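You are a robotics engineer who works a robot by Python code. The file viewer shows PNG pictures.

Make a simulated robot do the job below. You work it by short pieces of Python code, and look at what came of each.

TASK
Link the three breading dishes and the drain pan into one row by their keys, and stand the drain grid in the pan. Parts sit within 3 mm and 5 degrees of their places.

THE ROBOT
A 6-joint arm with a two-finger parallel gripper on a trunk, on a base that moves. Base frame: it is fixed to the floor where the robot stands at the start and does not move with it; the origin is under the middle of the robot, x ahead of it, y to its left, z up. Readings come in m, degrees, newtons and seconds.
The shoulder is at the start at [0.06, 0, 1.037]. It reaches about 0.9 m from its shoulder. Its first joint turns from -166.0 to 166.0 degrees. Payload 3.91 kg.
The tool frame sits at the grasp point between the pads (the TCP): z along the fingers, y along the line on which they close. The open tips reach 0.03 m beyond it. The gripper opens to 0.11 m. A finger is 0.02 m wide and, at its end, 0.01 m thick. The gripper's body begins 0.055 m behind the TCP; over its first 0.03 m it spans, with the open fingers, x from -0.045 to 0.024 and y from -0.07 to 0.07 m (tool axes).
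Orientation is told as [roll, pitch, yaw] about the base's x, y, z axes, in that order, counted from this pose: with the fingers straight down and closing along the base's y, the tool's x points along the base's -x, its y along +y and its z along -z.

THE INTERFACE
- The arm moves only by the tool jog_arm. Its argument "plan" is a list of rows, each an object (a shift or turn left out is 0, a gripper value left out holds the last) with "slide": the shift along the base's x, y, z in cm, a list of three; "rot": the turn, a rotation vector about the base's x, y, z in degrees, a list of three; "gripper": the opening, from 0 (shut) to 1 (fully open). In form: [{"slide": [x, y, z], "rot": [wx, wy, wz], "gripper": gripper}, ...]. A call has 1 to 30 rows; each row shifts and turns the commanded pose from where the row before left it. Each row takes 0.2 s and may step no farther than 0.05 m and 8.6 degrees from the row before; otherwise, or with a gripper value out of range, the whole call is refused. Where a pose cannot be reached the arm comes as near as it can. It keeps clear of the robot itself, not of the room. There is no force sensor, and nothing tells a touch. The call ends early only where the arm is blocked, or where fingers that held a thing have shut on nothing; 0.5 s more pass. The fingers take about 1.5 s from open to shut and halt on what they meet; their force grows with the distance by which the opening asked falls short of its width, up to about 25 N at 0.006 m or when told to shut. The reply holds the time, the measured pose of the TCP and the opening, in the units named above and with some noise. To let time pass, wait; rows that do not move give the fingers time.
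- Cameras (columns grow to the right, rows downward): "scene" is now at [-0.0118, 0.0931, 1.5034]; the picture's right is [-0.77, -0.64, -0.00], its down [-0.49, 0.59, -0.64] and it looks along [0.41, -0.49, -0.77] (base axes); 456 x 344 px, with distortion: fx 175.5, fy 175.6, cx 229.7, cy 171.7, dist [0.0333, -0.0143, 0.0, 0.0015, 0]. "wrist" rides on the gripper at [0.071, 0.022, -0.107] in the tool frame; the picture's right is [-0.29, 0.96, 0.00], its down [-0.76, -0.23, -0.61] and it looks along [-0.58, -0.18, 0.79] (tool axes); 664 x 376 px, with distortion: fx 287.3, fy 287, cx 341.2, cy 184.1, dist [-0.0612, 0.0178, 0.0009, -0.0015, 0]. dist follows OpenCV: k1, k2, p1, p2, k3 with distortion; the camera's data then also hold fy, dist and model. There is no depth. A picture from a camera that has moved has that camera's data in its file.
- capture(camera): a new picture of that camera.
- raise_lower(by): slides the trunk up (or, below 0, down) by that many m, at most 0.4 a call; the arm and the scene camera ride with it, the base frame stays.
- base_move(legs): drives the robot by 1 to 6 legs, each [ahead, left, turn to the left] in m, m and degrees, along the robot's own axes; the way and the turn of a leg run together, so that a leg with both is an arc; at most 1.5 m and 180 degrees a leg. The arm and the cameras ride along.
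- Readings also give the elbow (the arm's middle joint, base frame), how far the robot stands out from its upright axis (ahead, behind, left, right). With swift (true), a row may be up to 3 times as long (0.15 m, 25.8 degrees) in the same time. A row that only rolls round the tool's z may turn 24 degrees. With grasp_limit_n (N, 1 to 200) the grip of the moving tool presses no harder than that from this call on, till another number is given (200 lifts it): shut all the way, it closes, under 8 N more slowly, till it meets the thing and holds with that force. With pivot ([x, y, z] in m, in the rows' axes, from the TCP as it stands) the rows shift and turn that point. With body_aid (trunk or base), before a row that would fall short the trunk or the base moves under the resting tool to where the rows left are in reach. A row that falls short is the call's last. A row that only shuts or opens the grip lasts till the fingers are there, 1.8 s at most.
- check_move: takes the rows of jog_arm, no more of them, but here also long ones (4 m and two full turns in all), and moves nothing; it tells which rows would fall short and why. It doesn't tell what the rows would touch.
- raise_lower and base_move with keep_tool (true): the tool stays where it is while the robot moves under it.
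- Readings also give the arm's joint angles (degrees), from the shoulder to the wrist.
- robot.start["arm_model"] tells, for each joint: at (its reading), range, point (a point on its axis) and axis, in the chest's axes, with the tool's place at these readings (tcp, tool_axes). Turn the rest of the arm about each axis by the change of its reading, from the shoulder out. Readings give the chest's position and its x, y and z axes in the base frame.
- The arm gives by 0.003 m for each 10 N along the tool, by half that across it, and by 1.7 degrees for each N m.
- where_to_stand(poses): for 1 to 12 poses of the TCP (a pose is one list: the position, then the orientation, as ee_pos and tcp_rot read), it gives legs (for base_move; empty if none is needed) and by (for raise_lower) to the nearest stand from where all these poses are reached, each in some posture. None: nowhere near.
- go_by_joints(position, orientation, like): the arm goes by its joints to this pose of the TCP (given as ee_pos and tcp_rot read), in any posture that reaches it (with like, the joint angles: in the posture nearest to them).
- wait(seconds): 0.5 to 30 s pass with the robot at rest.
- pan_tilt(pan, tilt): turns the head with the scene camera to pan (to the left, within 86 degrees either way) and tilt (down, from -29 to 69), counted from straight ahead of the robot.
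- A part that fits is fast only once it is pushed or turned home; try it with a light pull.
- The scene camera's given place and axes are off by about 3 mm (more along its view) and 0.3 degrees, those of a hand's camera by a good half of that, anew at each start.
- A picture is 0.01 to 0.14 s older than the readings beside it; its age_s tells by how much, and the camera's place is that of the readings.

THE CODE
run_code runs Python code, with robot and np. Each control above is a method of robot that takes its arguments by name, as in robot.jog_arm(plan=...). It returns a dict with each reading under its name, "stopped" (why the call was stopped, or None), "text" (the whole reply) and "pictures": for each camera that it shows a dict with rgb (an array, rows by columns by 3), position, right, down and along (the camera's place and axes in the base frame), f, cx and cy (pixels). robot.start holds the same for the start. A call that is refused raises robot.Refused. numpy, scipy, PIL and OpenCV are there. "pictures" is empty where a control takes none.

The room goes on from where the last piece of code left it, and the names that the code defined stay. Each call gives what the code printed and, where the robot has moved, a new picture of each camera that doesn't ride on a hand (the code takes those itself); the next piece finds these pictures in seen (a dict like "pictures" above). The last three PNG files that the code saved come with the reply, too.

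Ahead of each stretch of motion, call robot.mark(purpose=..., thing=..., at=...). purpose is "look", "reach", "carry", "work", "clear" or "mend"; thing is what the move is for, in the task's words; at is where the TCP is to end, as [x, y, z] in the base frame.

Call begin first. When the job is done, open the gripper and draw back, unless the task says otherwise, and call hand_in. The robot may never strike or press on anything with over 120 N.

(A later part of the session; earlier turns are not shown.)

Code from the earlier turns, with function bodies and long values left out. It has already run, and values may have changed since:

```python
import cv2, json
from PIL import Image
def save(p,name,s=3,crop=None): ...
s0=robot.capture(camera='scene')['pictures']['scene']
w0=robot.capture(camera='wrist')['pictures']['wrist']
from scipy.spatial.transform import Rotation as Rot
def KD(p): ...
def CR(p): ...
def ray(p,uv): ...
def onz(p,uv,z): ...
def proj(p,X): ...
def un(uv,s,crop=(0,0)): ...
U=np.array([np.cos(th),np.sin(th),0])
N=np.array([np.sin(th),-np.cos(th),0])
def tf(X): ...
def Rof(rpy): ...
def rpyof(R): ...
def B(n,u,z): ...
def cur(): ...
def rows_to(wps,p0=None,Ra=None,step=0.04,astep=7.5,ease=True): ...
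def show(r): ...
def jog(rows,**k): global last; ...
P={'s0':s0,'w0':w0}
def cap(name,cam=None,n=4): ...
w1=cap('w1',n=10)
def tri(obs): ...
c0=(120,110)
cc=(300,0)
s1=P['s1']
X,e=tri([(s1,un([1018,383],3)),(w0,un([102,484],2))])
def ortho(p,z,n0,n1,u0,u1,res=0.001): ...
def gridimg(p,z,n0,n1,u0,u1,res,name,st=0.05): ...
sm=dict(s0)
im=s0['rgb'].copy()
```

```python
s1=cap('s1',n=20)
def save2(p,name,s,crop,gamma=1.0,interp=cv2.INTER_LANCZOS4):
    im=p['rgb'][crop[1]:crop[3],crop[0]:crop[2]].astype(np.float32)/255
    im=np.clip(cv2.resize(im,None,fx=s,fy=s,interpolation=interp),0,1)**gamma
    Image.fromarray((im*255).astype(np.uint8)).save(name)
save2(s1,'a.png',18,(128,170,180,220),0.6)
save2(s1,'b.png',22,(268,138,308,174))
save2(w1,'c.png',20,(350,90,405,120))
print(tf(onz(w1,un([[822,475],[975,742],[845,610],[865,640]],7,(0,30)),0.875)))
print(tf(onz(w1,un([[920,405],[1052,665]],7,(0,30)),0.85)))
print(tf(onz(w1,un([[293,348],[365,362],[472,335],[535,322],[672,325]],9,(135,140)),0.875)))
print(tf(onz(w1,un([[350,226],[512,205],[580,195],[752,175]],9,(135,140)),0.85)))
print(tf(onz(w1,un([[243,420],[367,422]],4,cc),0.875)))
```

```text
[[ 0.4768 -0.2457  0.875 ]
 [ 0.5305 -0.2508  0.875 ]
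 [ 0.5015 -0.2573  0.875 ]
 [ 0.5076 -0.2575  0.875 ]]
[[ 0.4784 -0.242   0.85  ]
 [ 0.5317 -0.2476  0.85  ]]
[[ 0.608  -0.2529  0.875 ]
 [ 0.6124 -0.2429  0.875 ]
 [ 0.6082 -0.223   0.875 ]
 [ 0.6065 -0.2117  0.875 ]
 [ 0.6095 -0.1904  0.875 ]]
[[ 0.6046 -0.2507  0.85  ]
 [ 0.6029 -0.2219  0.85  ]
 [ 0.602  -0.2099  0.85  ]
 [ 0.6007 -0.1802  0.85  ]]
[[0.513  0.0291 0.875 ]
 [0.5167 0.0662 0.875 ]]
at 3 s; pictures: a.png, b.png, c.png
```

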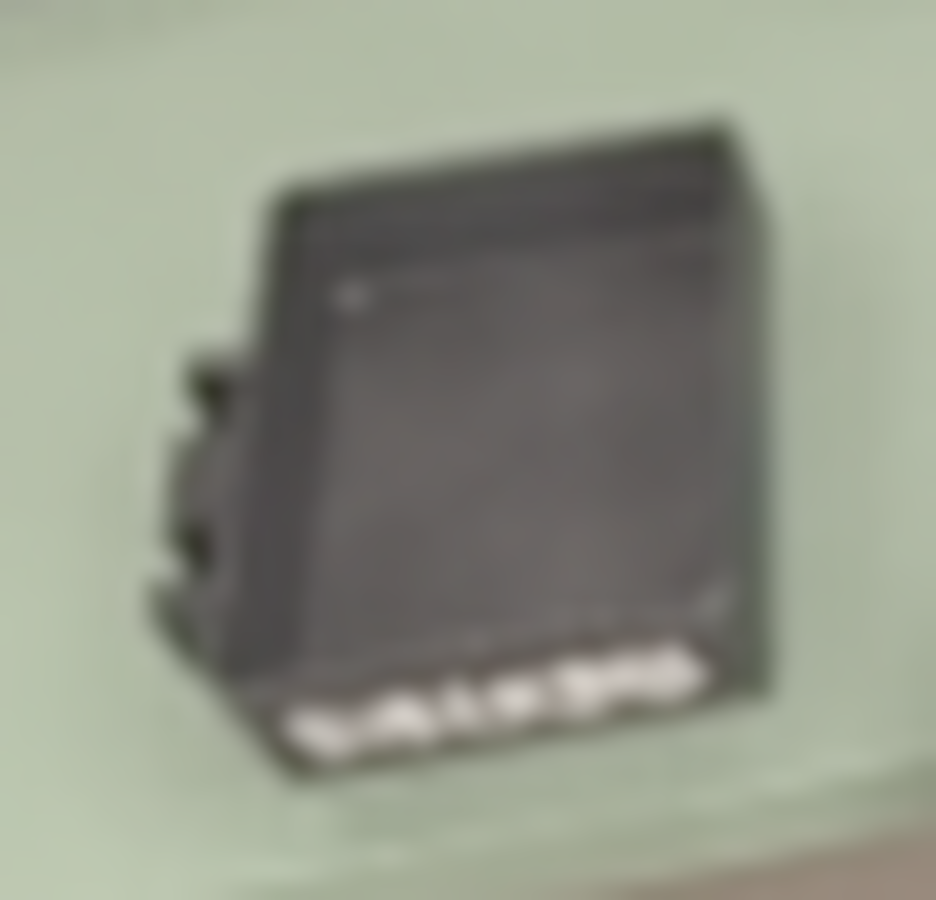

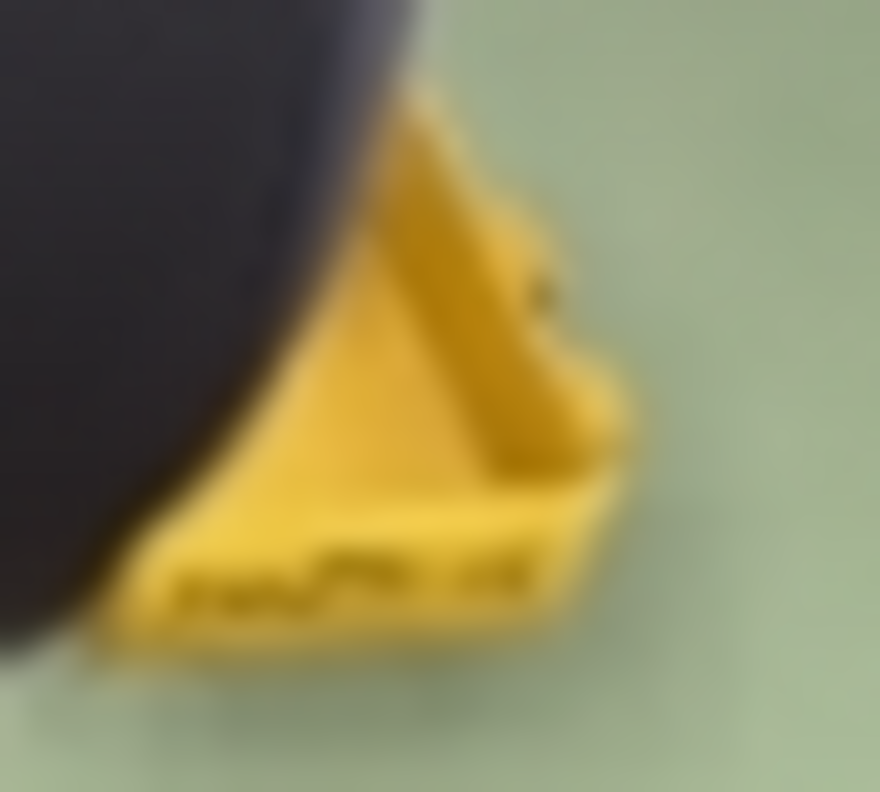

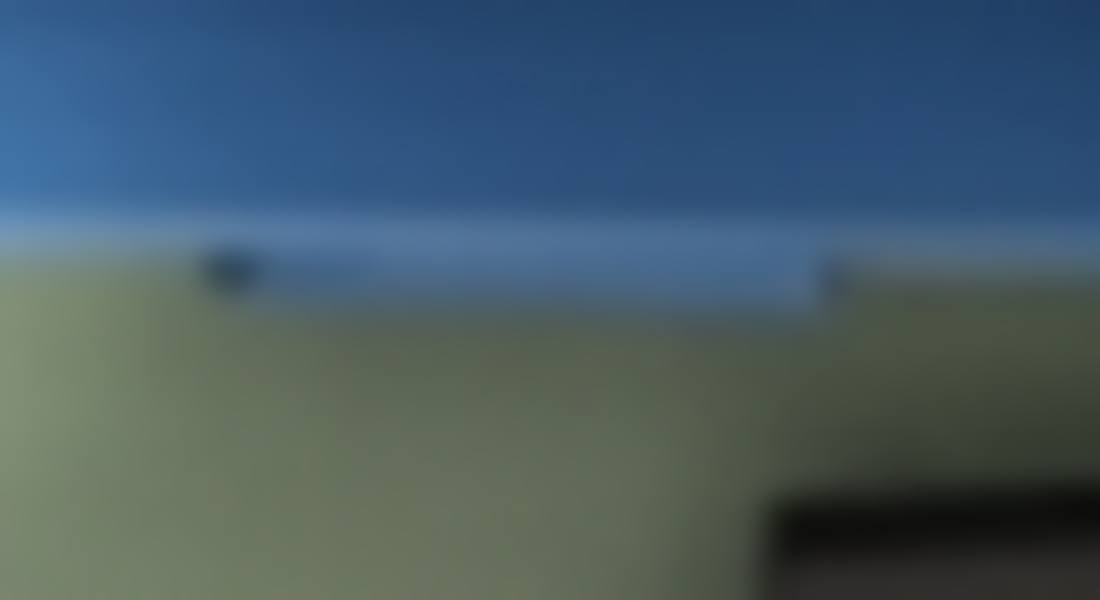

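```python
for z in (0.85,0.87):
    X=onz(s1,un([[510,900],[612,757],[775,760],[892,860],[600,1030]],3),z);print(X,tf(X))
    X=onz(w0,un([[1088,280],[1113,0],[1290,335]],2),z);print(X,tf(X))
poses=[list(B(0.72,-0.18,0.91))+[0,0,49],list(B(0.72,-0.18,1.02))+[0,0,49],list(B(0.43,0.59,0.91))+[0,0,-38],list(B(0.43,0.6,1.0))+[0,0,-38],list(B(0.47,-0.26,0.91))+[0,0,137]]
poses=[[float(x) for x in p] for p in poses]
print(robot.where_to_stand(poses=poses)['text'])
for p in poses:
    print(p,robot.check_move(plan=rows_to([(p[:3],Rof(p[3:]),None)],step=0.1,astep=20))['text'])
```

```text
[[ 0.1586  0.1711  0.85  ]
 [ 0.1749  0.0122  0.85  ]
 [ 0.0271 -0.1063  0.85  ]
 [-0.1191 -0.1031  0.85  ]
 [ 0.0229  0.1785  0.85  ]] [[ 0.0189  0.2325  0.85  ]
 [ 0.1299  0.1178  0.85  ]
 [ 0.087  -0.0668  0.85  ]
 [-0.0299 -0.1546  0.85  ]
 [-0.0924  0.1544  0.85  ]]
[[ 0.0879 -0.1315  0.85  ]
 [-0.0898 -0.1373  0.85  ]
 [ 0.185   0.031   0.85  ]] [[ 0.1504 -0.049   0.85  ]
 [ 0.0143 -0.1634  0.85  ]
 [ 0.1262  0.1388  0.85  ]]
[[ 0.1534  0.1687  0.87  ]
 [ 0.1692  0.0147  0.87  ]
 [ 0.0259 -0.1002  0.87  ]
 [-0.1158 -0.097   0.87  ]
 [ 0.0219  0.1759  0.87  ]] [[ 0.0163  0.2274  0.87  ]
 [ 0.1239  0.1162  0.87  ]
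 [ 0.0823 -0.0627  0.87  ]
 [-0.031  -0.1479  0.87  ]
 [-0.0916  0.1517  0.87  ]]
[[ 0.0729 -0.144   0.87  ]
 [-0.0947 -0.1494  0.87  ]
 [ 0.1644  0.0092  0.87  ]] [[ 0.1463 -0.0681  0.87  ]
 [ 0.018  -0.176   0.87  ]
 [ 0.1235  0.1089  0.87  ]]
legs: [[0.15, -0.075, 0.0]]
by: 0.1
[0.45450345192192965, -0.5867082854290113, 0.91, 0.0, 0.0, 49.0] would fall short: row 4 (row 4: joint 3 at its end (1 is at the shoulder); short by 0.016 m and 3.0 degrees; no clear posture reaches the last pose from here; it does with the base 0.0 m ahead and -0.1 to the left; it does with the tool turned by [-20.0, -23.0, 0.0] degrees about the base axes; with body_aid the robot looks for a place from which the rows are in reach)
[0.45450345192192965, -0.5867082854290113, 1.02, 0.0, 0.0, 49.0] would fall short: row 4 (row 4: joint 3 at its end (1 is at the shoulder); short by 0.038 m and 8.0 degrees; no clear posture reaches the last pose from here; it does with the base 0.071 m ahead and -0.071 to the left; it does with the tool turned by [-20.0, -23.0, 0.0] degrees about the base axes; with body_aid the robot looks for a place from which the rows are in reach)
[0.7027794173263797, 0.19773995696973878, 0.91, 0.0, 0.0, -38.0] every row is in reach
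[0.7089635012799553, 0.2055985259014928, 1.0, 0.0, 0.0, -38.0] would fall short: row 7 (row 7: joint 3 at its end (1 is at the shoulder); short by 0.004 m and 0.0 degrees; another posture of the arm reaches the last pose; with body_aid the robot looks for a place from which the rows are in reach)
[0.20856655699947477, -0.494974738043655, 0.91, 0.0, 0.0, 137.0] would fall short: row 8, 9 (row 8: joint 6 at its end (1 is at the shoulder); short by 0.034 m and 17.0 degrees; another posture of the arm reaches the last pose; with body_aid the robot looks for a place from which the rows are in reach)
at 3 s; pictures: scene
```

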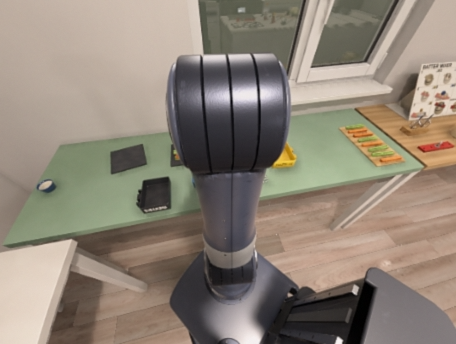

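```python
robot.mark(purpose='reach',thing='red breading dish',at=[float(x) for x in B(0.72,-0.18,0.91)])
r=robot.base_move(legs=[[0.06,0.0,-38.2]]);last=r;print(r['text'])
save(cap('w2',n=6),'a.png',2);save(cap('s2'),'b.png',3)
```

```text
t: 5.1
ee_pos: [0.1486, -0.4291, 1.0814]
tcp_rot: [-0.1, -10.0, -63.9]
width: 0.1103
joint angles: [45.7, 8.8, 0.0, 96.6, 3.9, 65.3, -22.3]
elbow: [0.1038, -0.0826, 1.3999]
trunk travel left (down, up): [-0.477, 0.113]
robot x, y, heading: [0.0566, -0.0181, -38.8]
stands out: [0.371, 0.296, 0.296, 0.328]
chest position: [0.0546, -0.0194, 1.0359]
chest axes: [[0.7759, -0.6309, 0.0001], [0.6309, 0.7759, -0.0002], [0.0001, 0.0002, 1.0]]
head pan, tilt: [-50.4, 50.1]
at 5 s; pictures: scene, a.png, b.png
```

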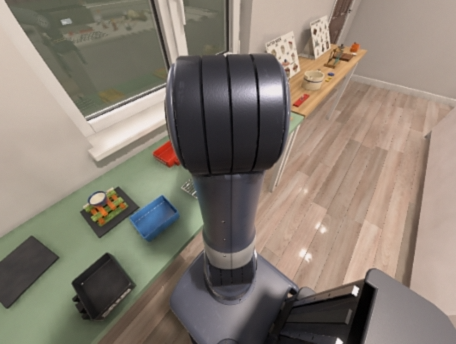

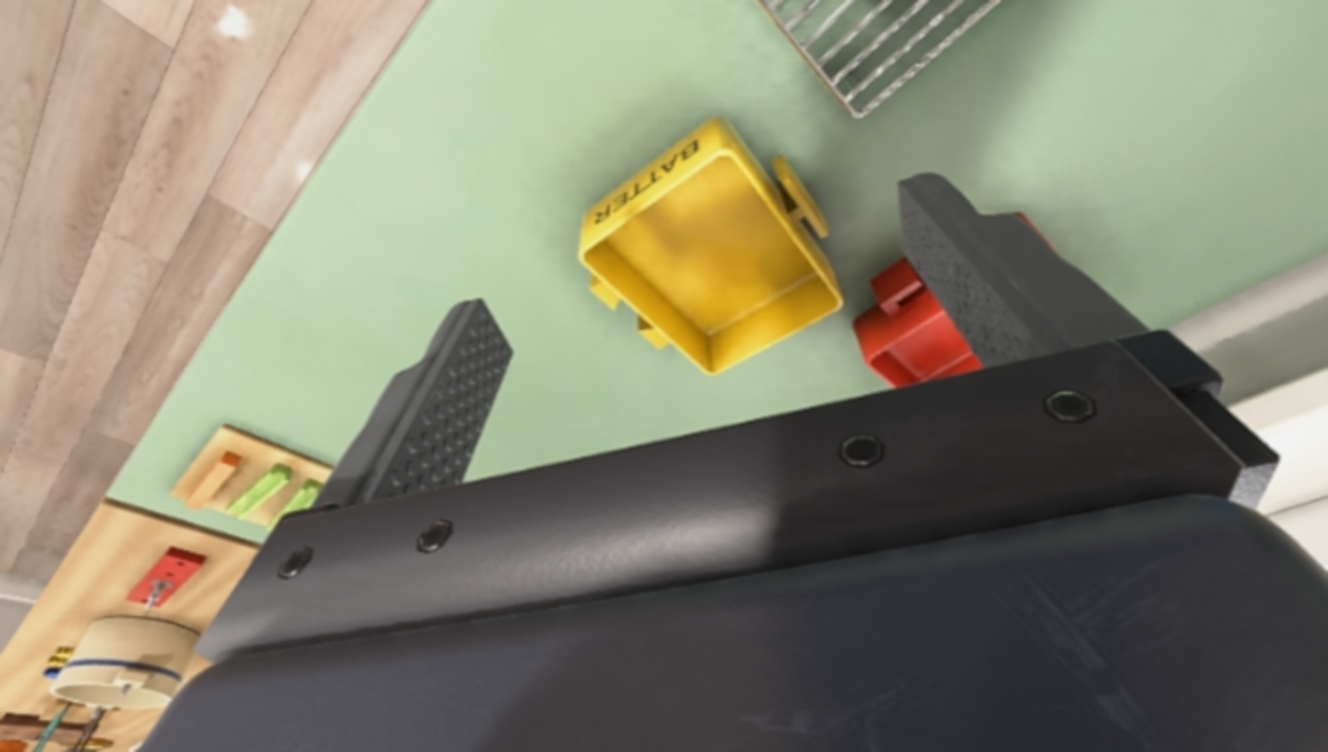

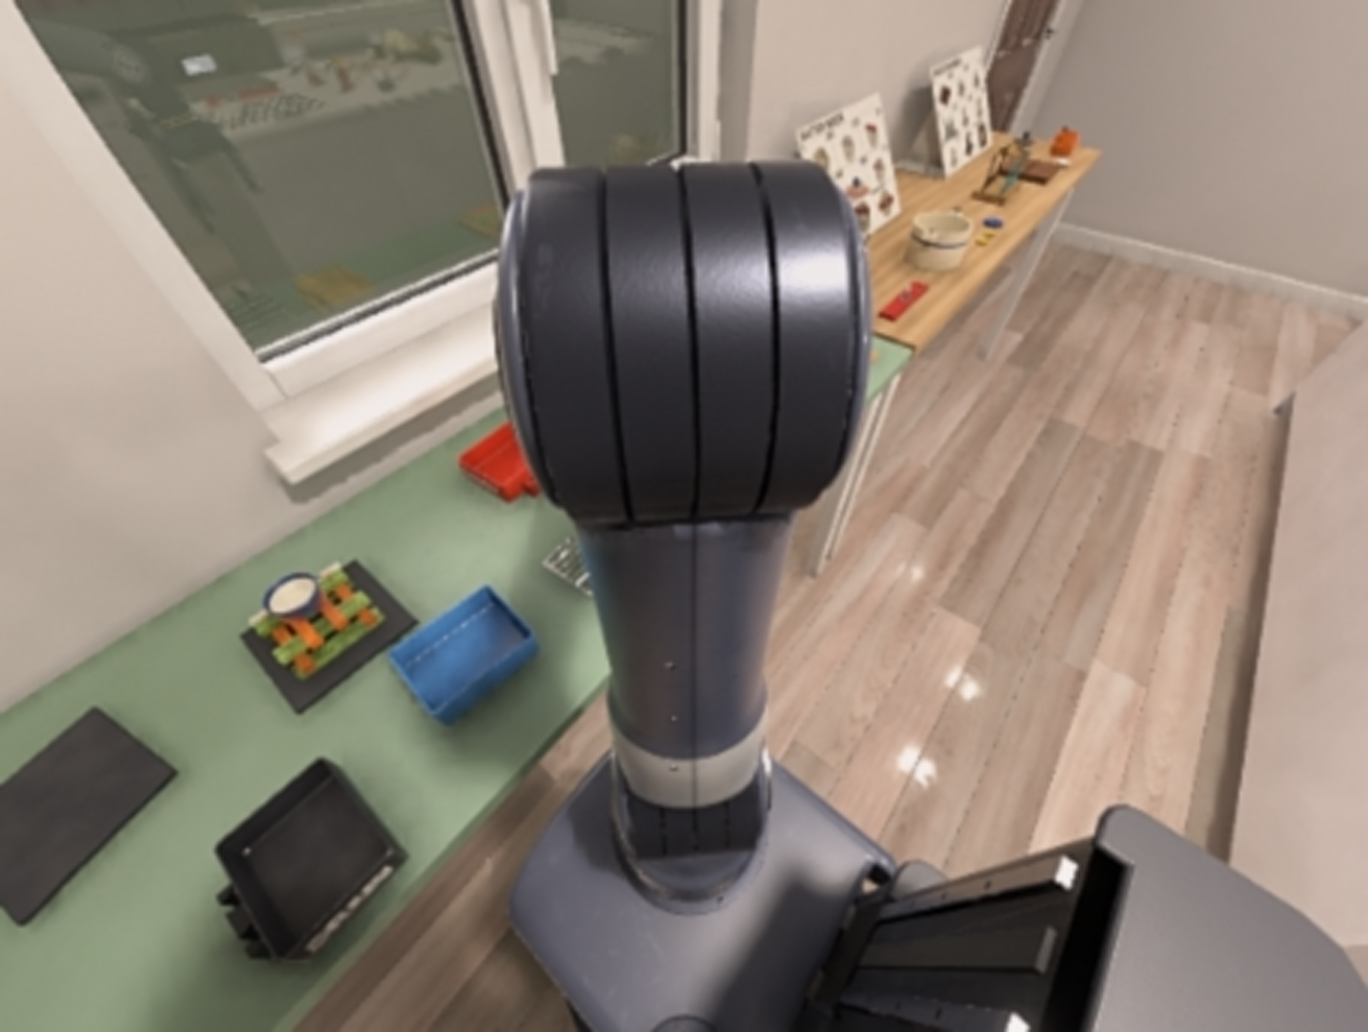

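```python
s2=cap('s2',n=10);w2=P['w2']
save2(s0,'a.png',14,(185,85,255,150))
save2(s2,'b.png',12,(80,115,180,180))
save2(w2,'c.png',6,(280,50,500,200))
```

```text
at 5 s; pictures: a.png, b.png, c.png
```

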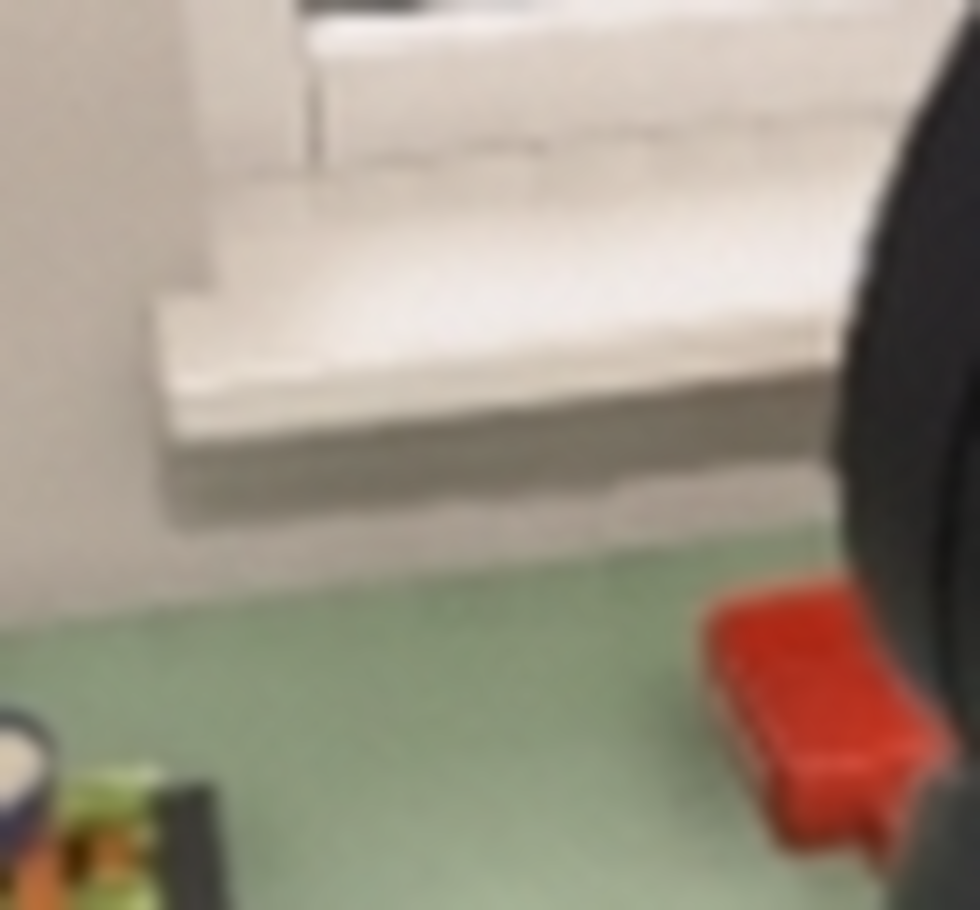

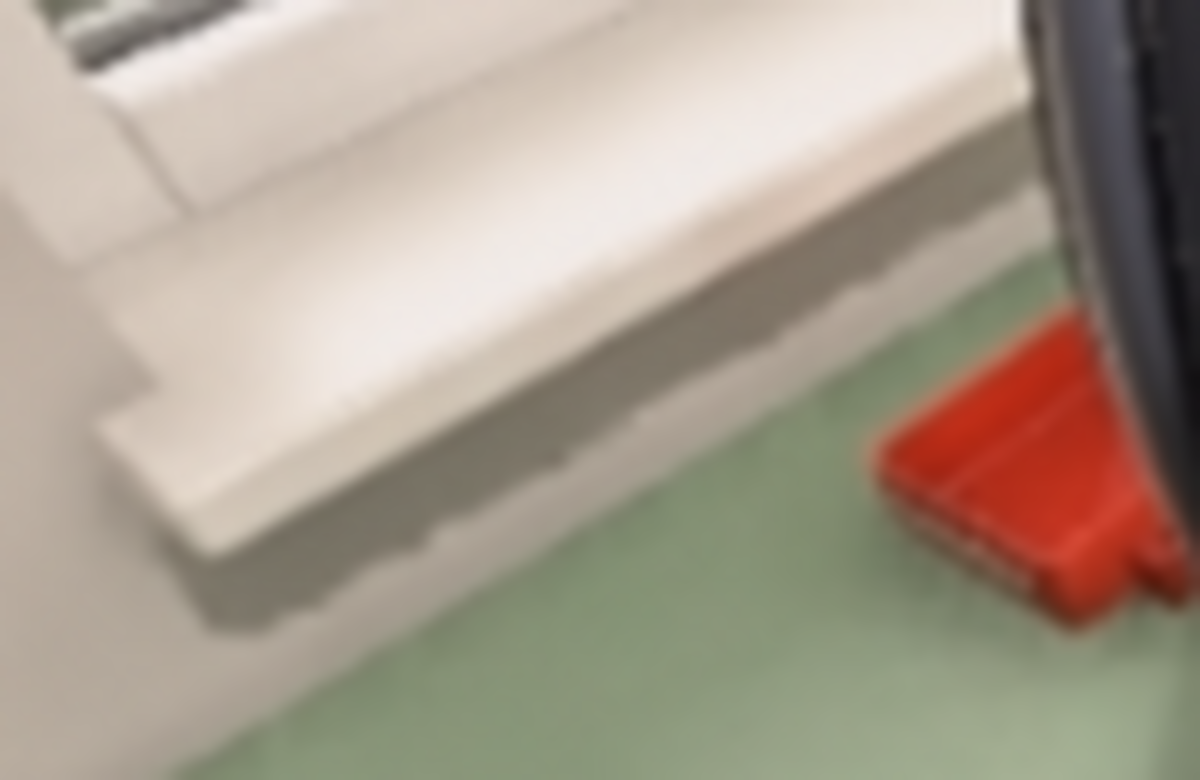

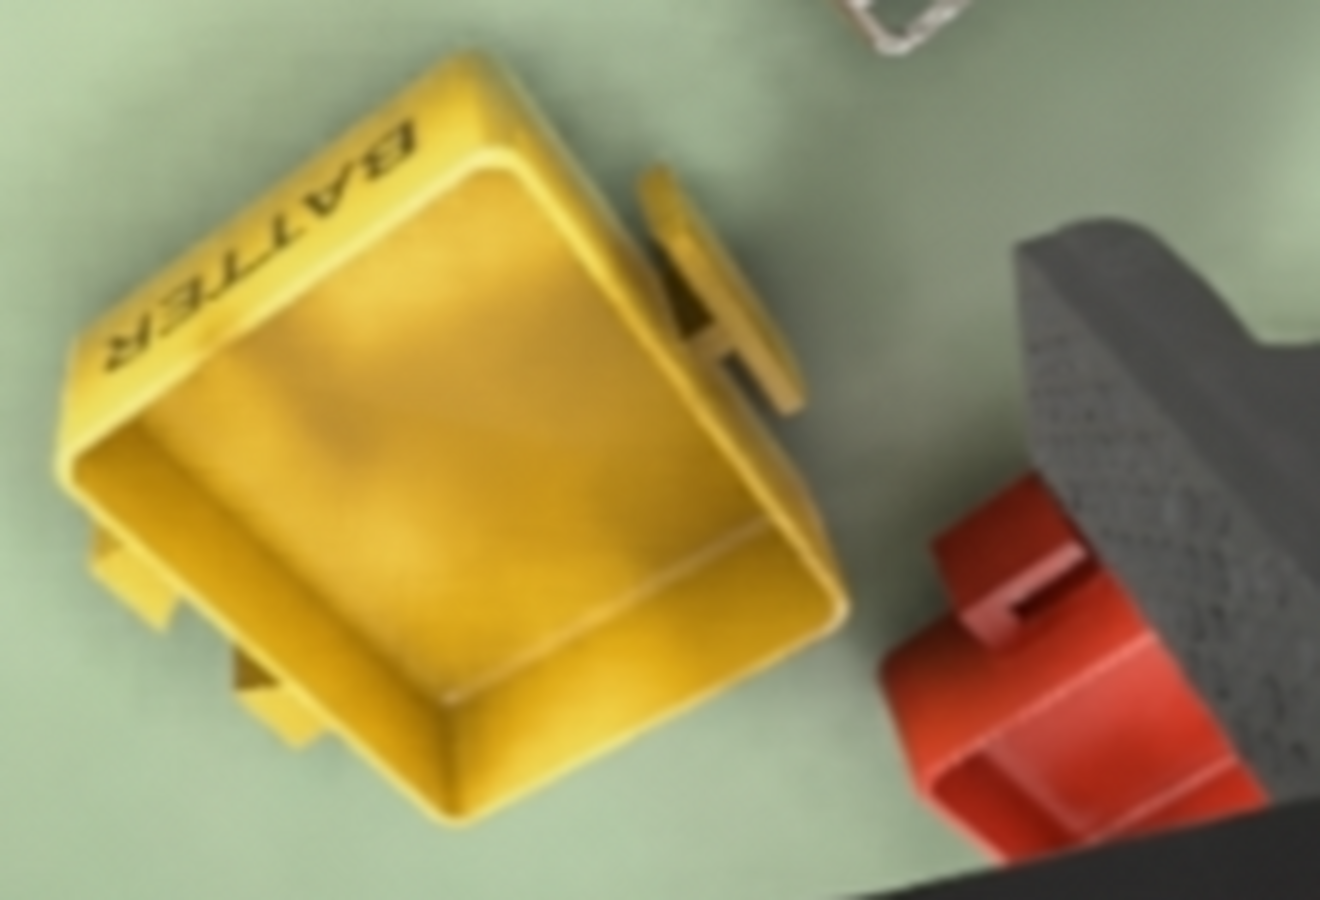

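```python
ca=(185,85);cb=(80,115)
for n,a,b in [('sill low',[180,445],[212,562]),('sill top',[170,385],[178,508]),('sill wall',[155,297],[95,430]),('reveal',[215,295],[155,392]),('frame',[318,172],[190,212]),('redFL',[700,602],[868,452])]:
    X,e=tri([(s0,un(a,14,ca)),(s2,un(b,12,cb))]);print(n,tf([X]),e)
def onN(p,uv,n):
    d=ray(p,uv);o=np.array(p['position']); return o+d*((n-o@N)/(d@N))[:,None]
for n in (0.76,0.78,0.8,0.82,0.84,0.86):
    print(n,tf(onN(w1,un([[5,665],[190,655]],2),n))[:,1:].ravel(),tf(onN(w2,un([[1320,322],[1225,372]],2),n))[:,1:].ravel(),tf(onN(s2,un([[212,562],[1020,105]],12,cb),n))[:,1:].ravel(),tf(onN(s0,un([[180,445],[830,365]],14,ca),n))[:,1:].ravel())
c2=(280,50);c1=(0,30)
for n,a,b in [('yFL',[978,980],[850,608]),('yFR',[410,985],[452,828]),('yNL',[530,272],[497,150]),('yNLb',[690,160],[472,48]),('key far',[975,742],[790,412]),('key near',[822,475],[662,222]),('grid',[1165,445],[895,48]),('B',[490,220],[412,160])]:
    X,e=tri([(w1,un(a,7,c1)),(w2,un(b,6,c2))]);print(n,tf([X]),e)
for n,a,b in [('rslotb',[350,226],[930,545]),('rslott',[293,348],[962,622]),('rNR',[148,538],[918,790]),('gap',[472,335],[1070,542])]:
    X,e=tri([(w1,un(a,9,(135,140))),(w2,un(b,6,c2))]);print(n,tf([X]),e)
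```

```text
sill low [[0.8067 0.0605 0.9554]] [array([-0.12,  0.13]), array([ 0.08, -0.22])]
sill top [[0.782  0.0602 0.9967]] [array([-0.03,  0.03]), array([ 0.02, -0.05])]
sill wall [[0.8272 0.0605 1.0063]] [array([-0.09,  0.11]), array([ 0.05, -0.17])]
reveal [[0.8684 0.0361 0.982 ]] [array([-0.01,  0.01]), array([ 0.  , -0.02])]
frame [[ 0.9451 -0.0175  0.9903]] [array([ 0.17, -0.29]), array([-0.04,  0.42])]
redFL [[ 0.7138 -0.1298  0.9204]] [array([ 0.11, -0.15]), array([-0.04,  0.21])]
0.76 [-0.5355  1.0276 -0.3893  1.0287] [-0.0354  0.9387 -0.0916  0.9448] [ 0.0644  0.9884 -0.2644  0.9895] [ 0.0601  0.9854 -0.1899  0.9861]
0.78 [-0.5605  1.0208 -0.4075  1.022 ] [-0.0286  0.9282 -0.0874  0.9346] [ 0.0631  0.9739 -0.275   0.9751] [ 0.0599  0.9728 -0.196   0.9736]
0.8 [-0.5855  1.0141 -0.4257  1.0153] [-0.0218  0.9178 -0.0831  0.9244] [ 0.0617  0.9595 -0.2856  0.9607] [ 0.0598  0.9603 -0.2022  0.9611]
0.82 [-0.6105  1.0073 -0.4438  1.0086] [-0.015   0.9073 -0.0788  0.9143] [ 0.0604  0.9451 -0.2961  0.9463] [ 0.0596  0.9478 -0.2084  0.9486]
0.84 [-0.6354  1.0006 -0.462   1.0019] [-0.0083  0.8969 -0.0746  0.9041] [ 0.059   0.9307 -0.3067  0.9319] [ 0.0595  0.9352 -0.2146  0.9361]
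0.86 [-0.6604  0.9938 -0.4802  0.9952] [-0.0015  0.8864 -0.0703  0.8939] [ 0.0577  0.9163 -0.3173  0.9175] [ 0.0594  0.9227 -0.2208  0.9236]
yFL [[ 0.568  -0.2623  0.8965]] [array([-0.01, -0.26]), array([0.12, 0.23])]
yFR [[ 0.5584 -0.3677  0.8972]] [array([0.02, 0.51]), array([-0.22, -0.41])]
yNL [[ 0.4352 -0.253   0.8925]] [array([0.39, 1.4 ]), array([-0.68, -1.11])]
yNLb [[ 0.4355 -0.2533  0.851 ]] [array([0.16, 0.57]), array([-0.28, -0.44])]
key far [[ 0.5287 -0.2484  0.878 ]] [array([0.02, 0.17]), array([-0.08, -0.14])]
key near [[ 0.4752 -0.2429  0.8784]] [array([0.01, 0.06]), array([-0.03, -0.05])]
grid [[ 0.4817 -0.1932  0.8677]] [array([0.07, 0.46]), array([-0.23, -0.41])]
B [[ 0.4341 -0.2698  0.8741]] [array([0.41, 1.38]), array([-0.67, -1.06])]
rslotb [[ 0.6033 -0.2491  0.8527]] [array([0.02, 0.55]), array([-0.27, -0.5 ])]
rslott [[ 0.605  -0.2498  0.8792]] [array([0.01, 0.51]), array([-0.24, -0.46])]
rNR [[ 0.6285 -0.2799  0.8967]] [array([-0.02,  0.64]), array([-0.29, -0.58])]
gap [[ 0.6049 -0.2207  0.8774]] [array([-0.02, -0.57]), array([0.29, 0.53])]
at 5 s; pictures: none, as the robot has not moved
```

```python
from scipy.interpolate import PchipInterpolator, CubicSpline
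def path_rows(pts,rpys,grip=None,vmax=0.042,amax=8.2,nmin=2,ramp=0.18,n=None):
    """smooth path through pts (first = now); rpys unwrapped euler angles at the same knots"""
    pts=np.array(pts,float);rpys=np.array(rpys,float)
    seg=np.maximum(np.linalg.norm(np.diff(pts,axis=0),axis=1)/vmax,np.linalg.norm(np.diff(rpys,axis=0),axis=1)/amax)
    s=np.r_[0,np.cumsum(seg)]
    fp=PchipInterpolator(s,tf(pts));fr=PchipInterpolator(s,rpys)
    nn=n or max(nmin,int(np.ceil(s[-1])))
    while True:
        t=(np.arange(nn)+0.5)/nn
        v=np.minimum(1,0.3+0.7*np.minimum(t,1-t)/ramp) if ramp>0 else np.ones(nn)
        ss=np.r_[0,np.cumsum(v)]/v.sum()*s[-1]
        X=np.array([B(*q) for q in fp(ss)]);Rs=[Rof(e) for e in fr(ss)]
        d=np.diff(X,axis=0);rv=np.array([Rot.from_matrix(Rs[i+1]@Rs[i].T).as_rotvec(degrees=True) for i in range(nn)])
        if n or (np.linalg.norm(d,axis=1).max()<=min(0.049,vmax*1.15) and np.linalg.norm(rv,axis=1).max()<=amax*1.04): break
        nn+=1
    rows=[]
    for i in range(nn):
        r={'slide':[float(x) for x in d[i]*100],'rot':[float(x) for x in rv[i]]}
        if grip is not None: r['gripper']=float(grip)
        rows.append(r)
    return rows
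def fl(x): return [float(v) for v in x]
for i in range(4):
    c=robot.capture(camera='wrist');q=c['pictures']['wrist'];print(c.get('ee_pos'),c.get('tcp_rot'),q['position'],q['along'])
print(c.keys())
tgt=B(0.665,-0.277,0.99)
rows=path_rows([last['ee_pos'],B(0.55,-0.265,1.06),tgt],[last['tcp_rot'],[0,-4,-150],[0,0,-221]],grip=0.36)
print(len(rows));ck=robot.check_move(plan=rows)['text'];print(ck)
if ck.startswith('every'):
    robot.mark(purpose='reach',thing='red breading dish',at=fl(B(0.675,-0.28,0.897)))
    jog(rows)
    save(cap('w3',n=8),'a.png',2)
```

```text
None None [ 0.1281 -0.3394  1.1736] [ 0.1551 -0.7159 -0.6808]
None None [ 0.1281 -0.3394  1.1736] [ 0.1551 -0.7159 -0.6808]
None None [ 0.1281 -0.3394  1.1736] [ 0.1551 -0.7159 -0.6808]
None None [ 0.1281 -0.3394  1.1736] [ 0.1551 -0.7159 -0.6808]
dict_keys(['stopped', 'text', 'taken', 'pictures'])
22
every row is in reach
{'t': 10.6, 'stopped': None, 'ee_pos': [0.3499, -0.6288, 0.9905], 'tcp_rot': [0.0, -0.2, 139.2], 'width': 0.0396, 'joint angles': [27.5, 57.6, 0.0, 37.7, 0.0, 84.9, 154.2]}
at 11 s; pictures: scene, a.png
```

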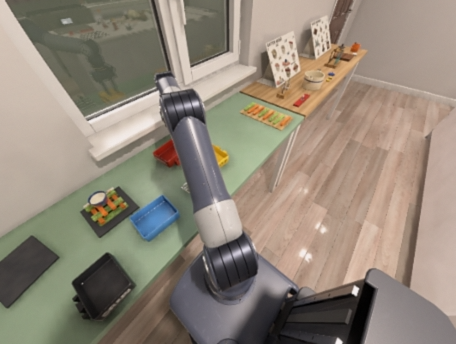

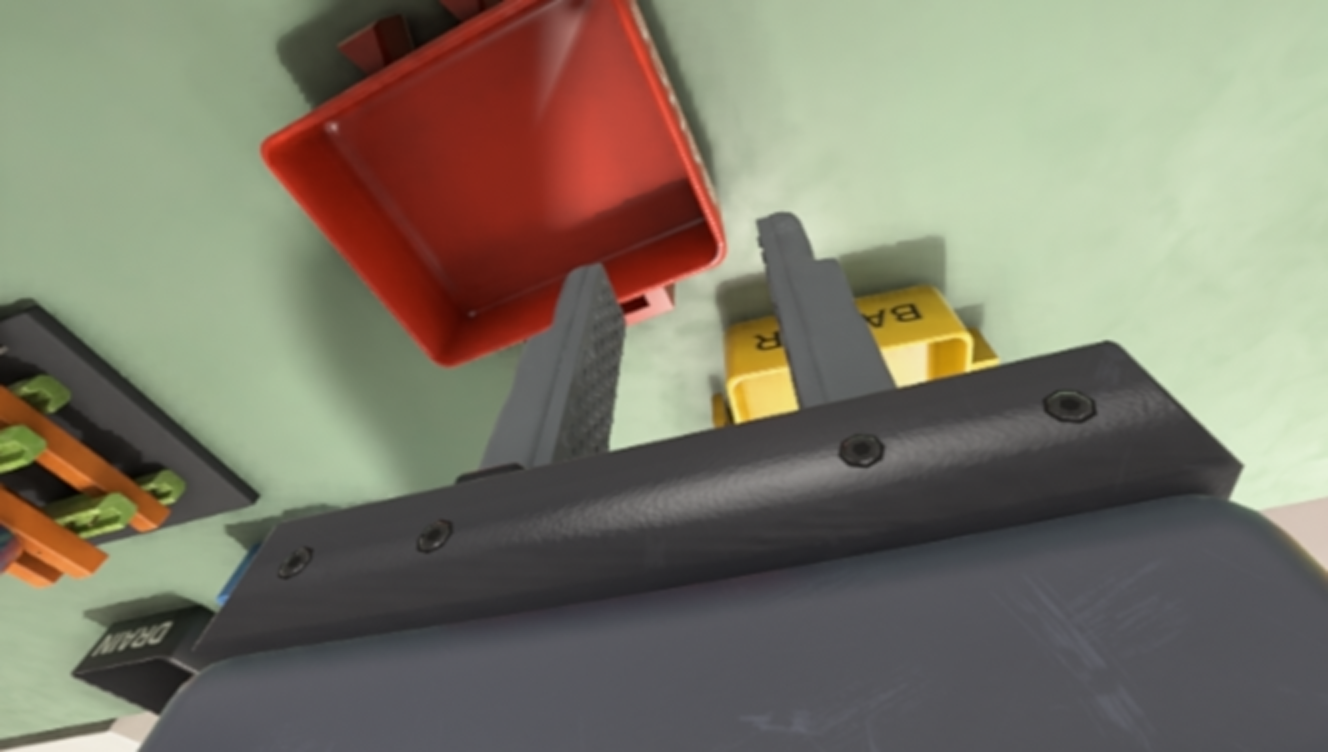

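```python
from scipy.optimize import least_squares
from scipy.ndimage import map_coordinates, gaussian_filter1d
w3=P['w3']
for p,ee,rr in [(w0,[-0.1052,-0.3713,1.0926],[0,0,-0.1]),(w1,[0.3307,-0.2592,1.0799],[-0.2,-9.9,-24.7]),(w2,[0.1486,-0.4291,1.0814],[-0.1,-10,-63.9]),(w3,last['ee_pos'],last['tcp_rot'])]:
    R=Rof(rr);print(R.T@(p['position']-ee),Rot.from_matrix(R.T@CR(p)).as_rotvec(degrees=True))
RT=np.stack([N,U,[0,0,1.]],1)   # table -> base
def pose(q):
    # q: n,u,z,yaw(deg; key direction from N),[rx,ry]
    e=[q[4],q[5],q[3]] if len(q)>4 else [0,0,q[3]]
    return B(*q[:3]),RT@Rot.from_euler('xyz',e,degrees=True).as_matrix()
def W_(q,X):
    t,R=pose(q);return np.array(X,float).reshape(-1,3)@R.T+t
def edge_pts(p,A,Bb,rng=3.0,step=3.0,ming=3.0,wts=(1,1,1),sign=0):
    L=np.linalg.norm(np.diff(proj(p,[A,Bb]),axis=0));n=max(3,int(L/step))
    ts=np.linspace(0,1,n);X=A+(Bb-A)*ts[:,None]
    uv=proj(p,X);uv2=proj(p,X+(Bb-A)*1e-3);t=uv2-uv;t/=np.linalg.norm(t,axis=1)[:,None];nr=np.c_[-t[:,1],t[:,0]]
    o=np.arange(-rng-1,rng+1.01,0.1);out=[];im=p['rgb'].astype(float);h,w=im.shape[:2]
    q=uv[:,None]+nr[:,None]*o[None,:,None]
    pr=np.stack([map_coordinates(im[...,c],[q[...,1],q[...,0]],order=3,mode='nearest') for c in range(3)],-1)
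    g=gaussian_filter1d(pr,4,axis=1,order=1)*10*np.array(wts)
    m=np.linalg.norm(g,axis=2) if sign==0 else sign*g.sum(2)
    for i in range(n):
        if not(2<uv[i,0]<w-3 and 2<uv[i,1]<h-3): continue
        j=np.argmax(m[i,10:-10])+10
        if j in(10,len(o)-11) or m[i,j]<ming: continue
        out.append(q[i,j])
    return np.array(out).reshape(-1,2)
def line_res(o,d,A,Bb):
    n=np.cross(A-o,Bb-o);n/=np.linalg.norm(n);return (d@n)*287
def bedge(name,D,a=-1,b=1):
    # name: side(k key,s slot,l +y,r -y)+level(t top outer,i top inner,b bottom); a,b in -1..1 along straight part
    Wd,L,H,t=D[:4];s,lv=name;hw=Wd/2-(t if lv=='i' else 0);hl=L/2-(t if lv=='i' else 0);z=0 if lv=='b' else H
    if s in 'ks':
        x=hw*(1 if s=='k' else -1);m=L/2-0.009;return np.array([[x,a*m,z],[x,b*m,z]])
    y=hl*(1 if s=='l' else -1);m=Wd/2-0.009;return np.array([[a*m,y,z],[b*m,y,z]])
def overlay(p,segs,name,s=2,crop=None,pts=None,gamma=1.0):
    crop=crop or (0,0,p['rgb'].shape[1],p['rgb'].shape[0])
    im=p['rgb'][crop[1]:crop[3],crop[0]:crop[2]]
    im=cv2.resize(im,None,fx=s,fy=s,interpolation=cv2.INTER_CUBIC)
    im=(255*(im/255.)**gamma).astype(np.uint8)
    for sg in segs:
        col=(0,255,255)
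        if isinstance(sg,tuple): sg,col=sg
        sg=np.array(sg)
        X=np.concatenate([np.linspace(sg[i],sg[i+1],8) for i in range(len(sg)-1)])
        uv=(proj(p,X)-crop[:2]+0.5)*s-0.5
        cv2.polylines(im,[np.round(np.clip(uv,-1e5,1e5)*16).astype(np.int32)],False,col,1,cv2.LINE_AA,4)
    if pts is not None:
        for q in (np.array(pts)-crop[:2]+0.5)*s-0.5: cv2.circle(im,(int(round(q[0])),int(round(q[1]))),1,(255,255,255),-1)
    Image.fromarray(im).save(name)
def boxsegs(q,D,names=('kt','st','lt','rt','ki','si','li','ri','kb','sb','lb','rb')): return [W_(q,bedge(n,D)) for n in names]
X=tf(onz(w3,un([[258,148],[440,368],[728,260],[632,0],[520,0]],2),0.897));print(X)
save2(w3,'a.png',5,(120,0,380,195))
save2(w3,'b.png',12,(155,0,265,60),0.6)
```

```text
[ 0.0707  0.0204 -0.1077] [-25.7999 -34.6914 102.4533]
[ 0.0711  0.0229 -0.1071] [-25.7149 -34.7317 102.7068]
[ 0.0722  0.0209 -0.1064] [-25.8689 -34.6437 102.5237]
[ 0.071   0.023  -0.1071] [-25.8188 -34.77   102.5133]
[[ 0.7293 -0.1458  0.897 ]
 [ 0.6245 -0.1513  0.897 ]
 [ 0.6323 -0.2868  0.897 ]
 [ 0.7249 -0.285   0.897 ]
 [ 0.7363 -0.2534  0.897 ]]
at 11 s; pictures: a.png, b.png
```

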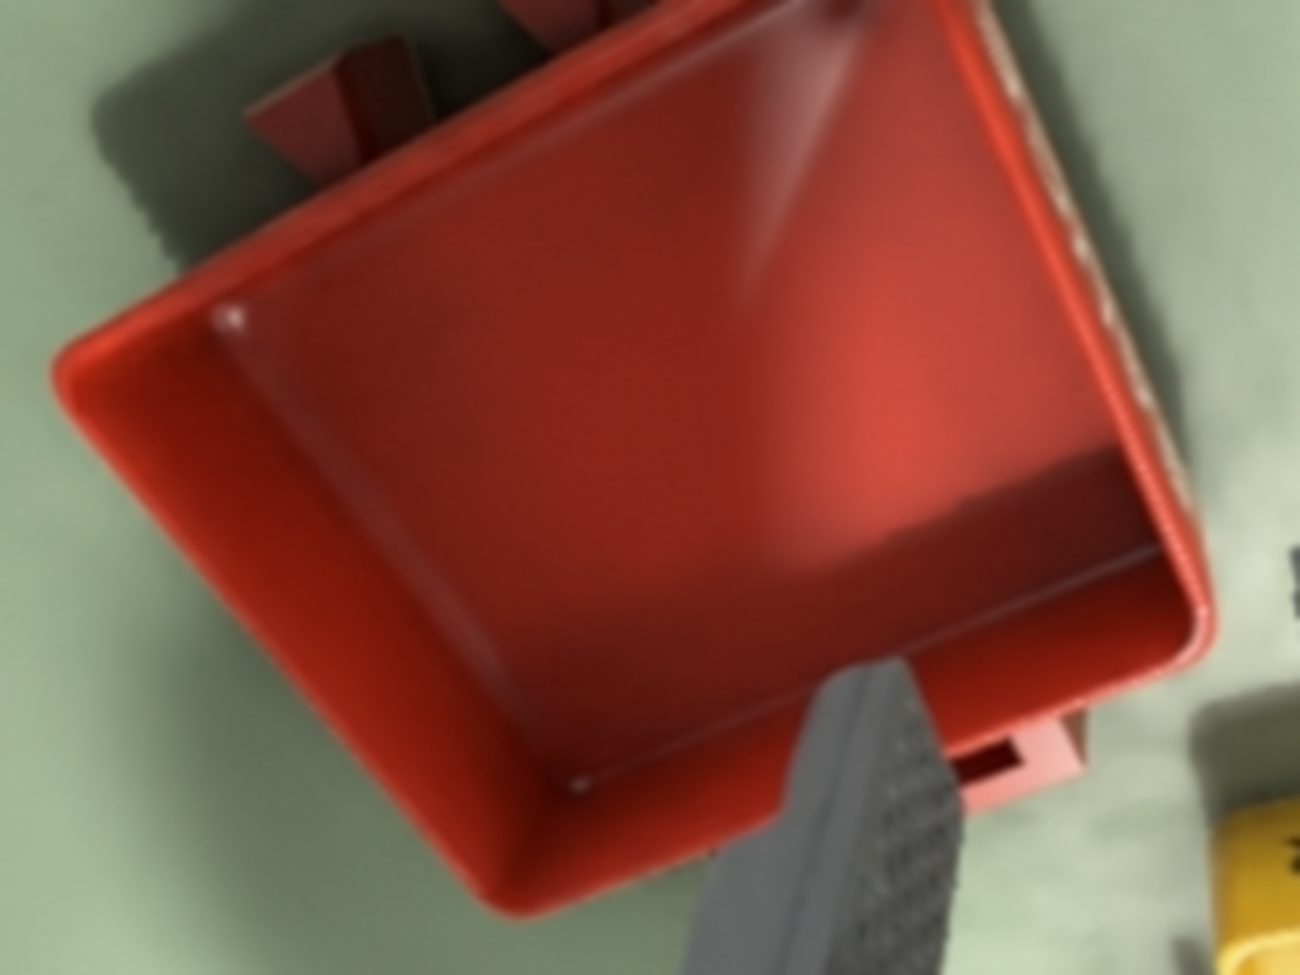

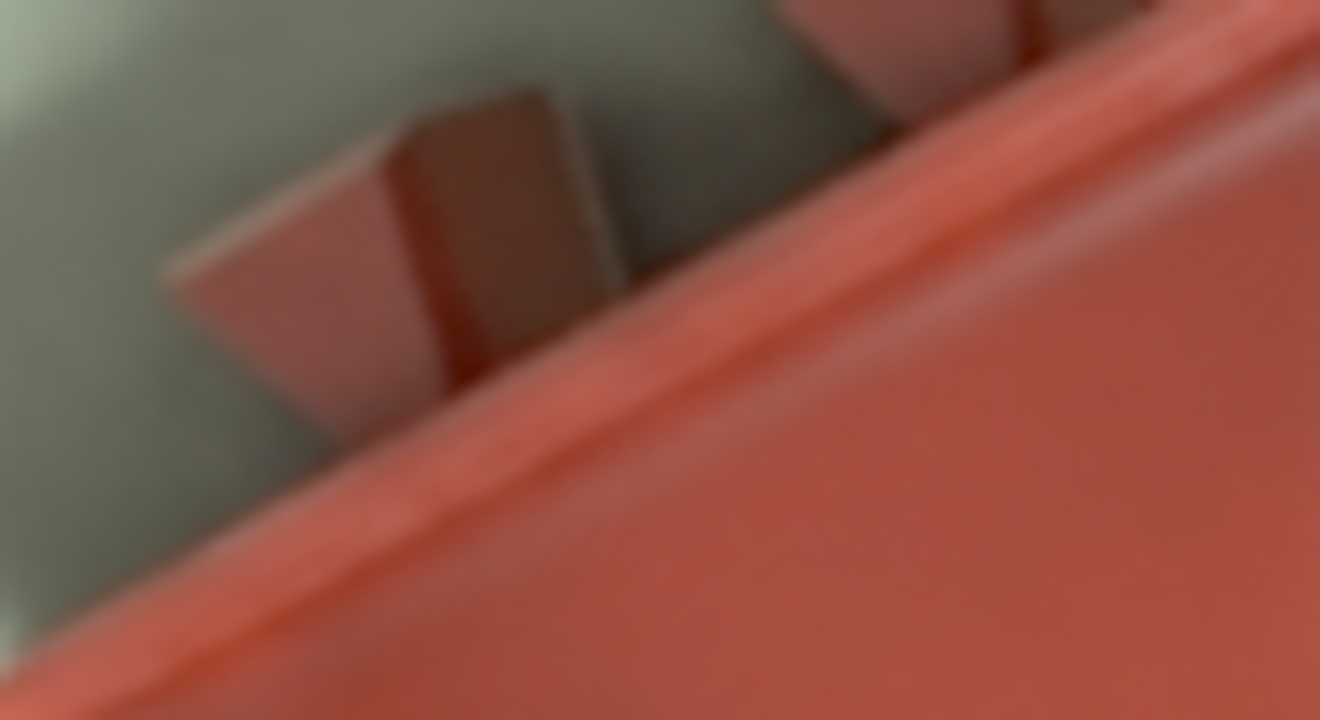

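```python
TC_s=[];RC_s=[]
for p,ee,rr in [(w0,[-0.1052,-0.3713,1.0926],[0,0,-0.1]),(w1,[0.3307,-0.2592,1.0799],[-0.2,-9.9,-24.7]),(w2,[0.1486,-0.4291,1.0814],[-0.1,-10,-63.9]),(w3,last['ee_pos'],last['tcp_rot'])]:
    R=Rof(rr);TC_s.append(R.T@(p['position']-ee));RC_s.append(R.T@CR(p))
TC=np.mean(TC_s,0);RC=Rot.from_matrix(RC_s).mean().as_matrix()
def toolpose(p):
    R=CR(p)@RC.T;return p['position']-R@TC,R
def cor(p,e):
    R=CR(p);Rt=R@RC.T;q=dict(p);q['position']=p['position']+Rt@np.array(e[:3])
    R2=R@Rot.from_rotvec(e[3:6],degrees=True).as_matrix();q['right'],q['down'],q['along']=R2.T;return q
E=np.zeros(6);D=np.array([0.110,0.140,0.046,0.003]);ZT=0.851
Q={'red':[0.680,-0.2165,-3.5],'yel':[0.4965,-0.310,85.0],'blue':[0.441,0.056,-5],'pan':[0.384,0.278,-90]}
def fq(n): return [Q[n][0],Q[n][1],ZT,Q[n][2]]
for nm,f in (('w1','a.png'),('w2','b.png'),('w3','c.png')):
    overlay(P[nm],sum([boxsegs(fq(n),D,('kt','st','lt','rt','kb','sb','lb','rb')) for n in (Q if nm!='w2' else ['red','yel'])],[]),f,2)
```

```text
at 11 s; pictures: a.png, b.png, c.png
```

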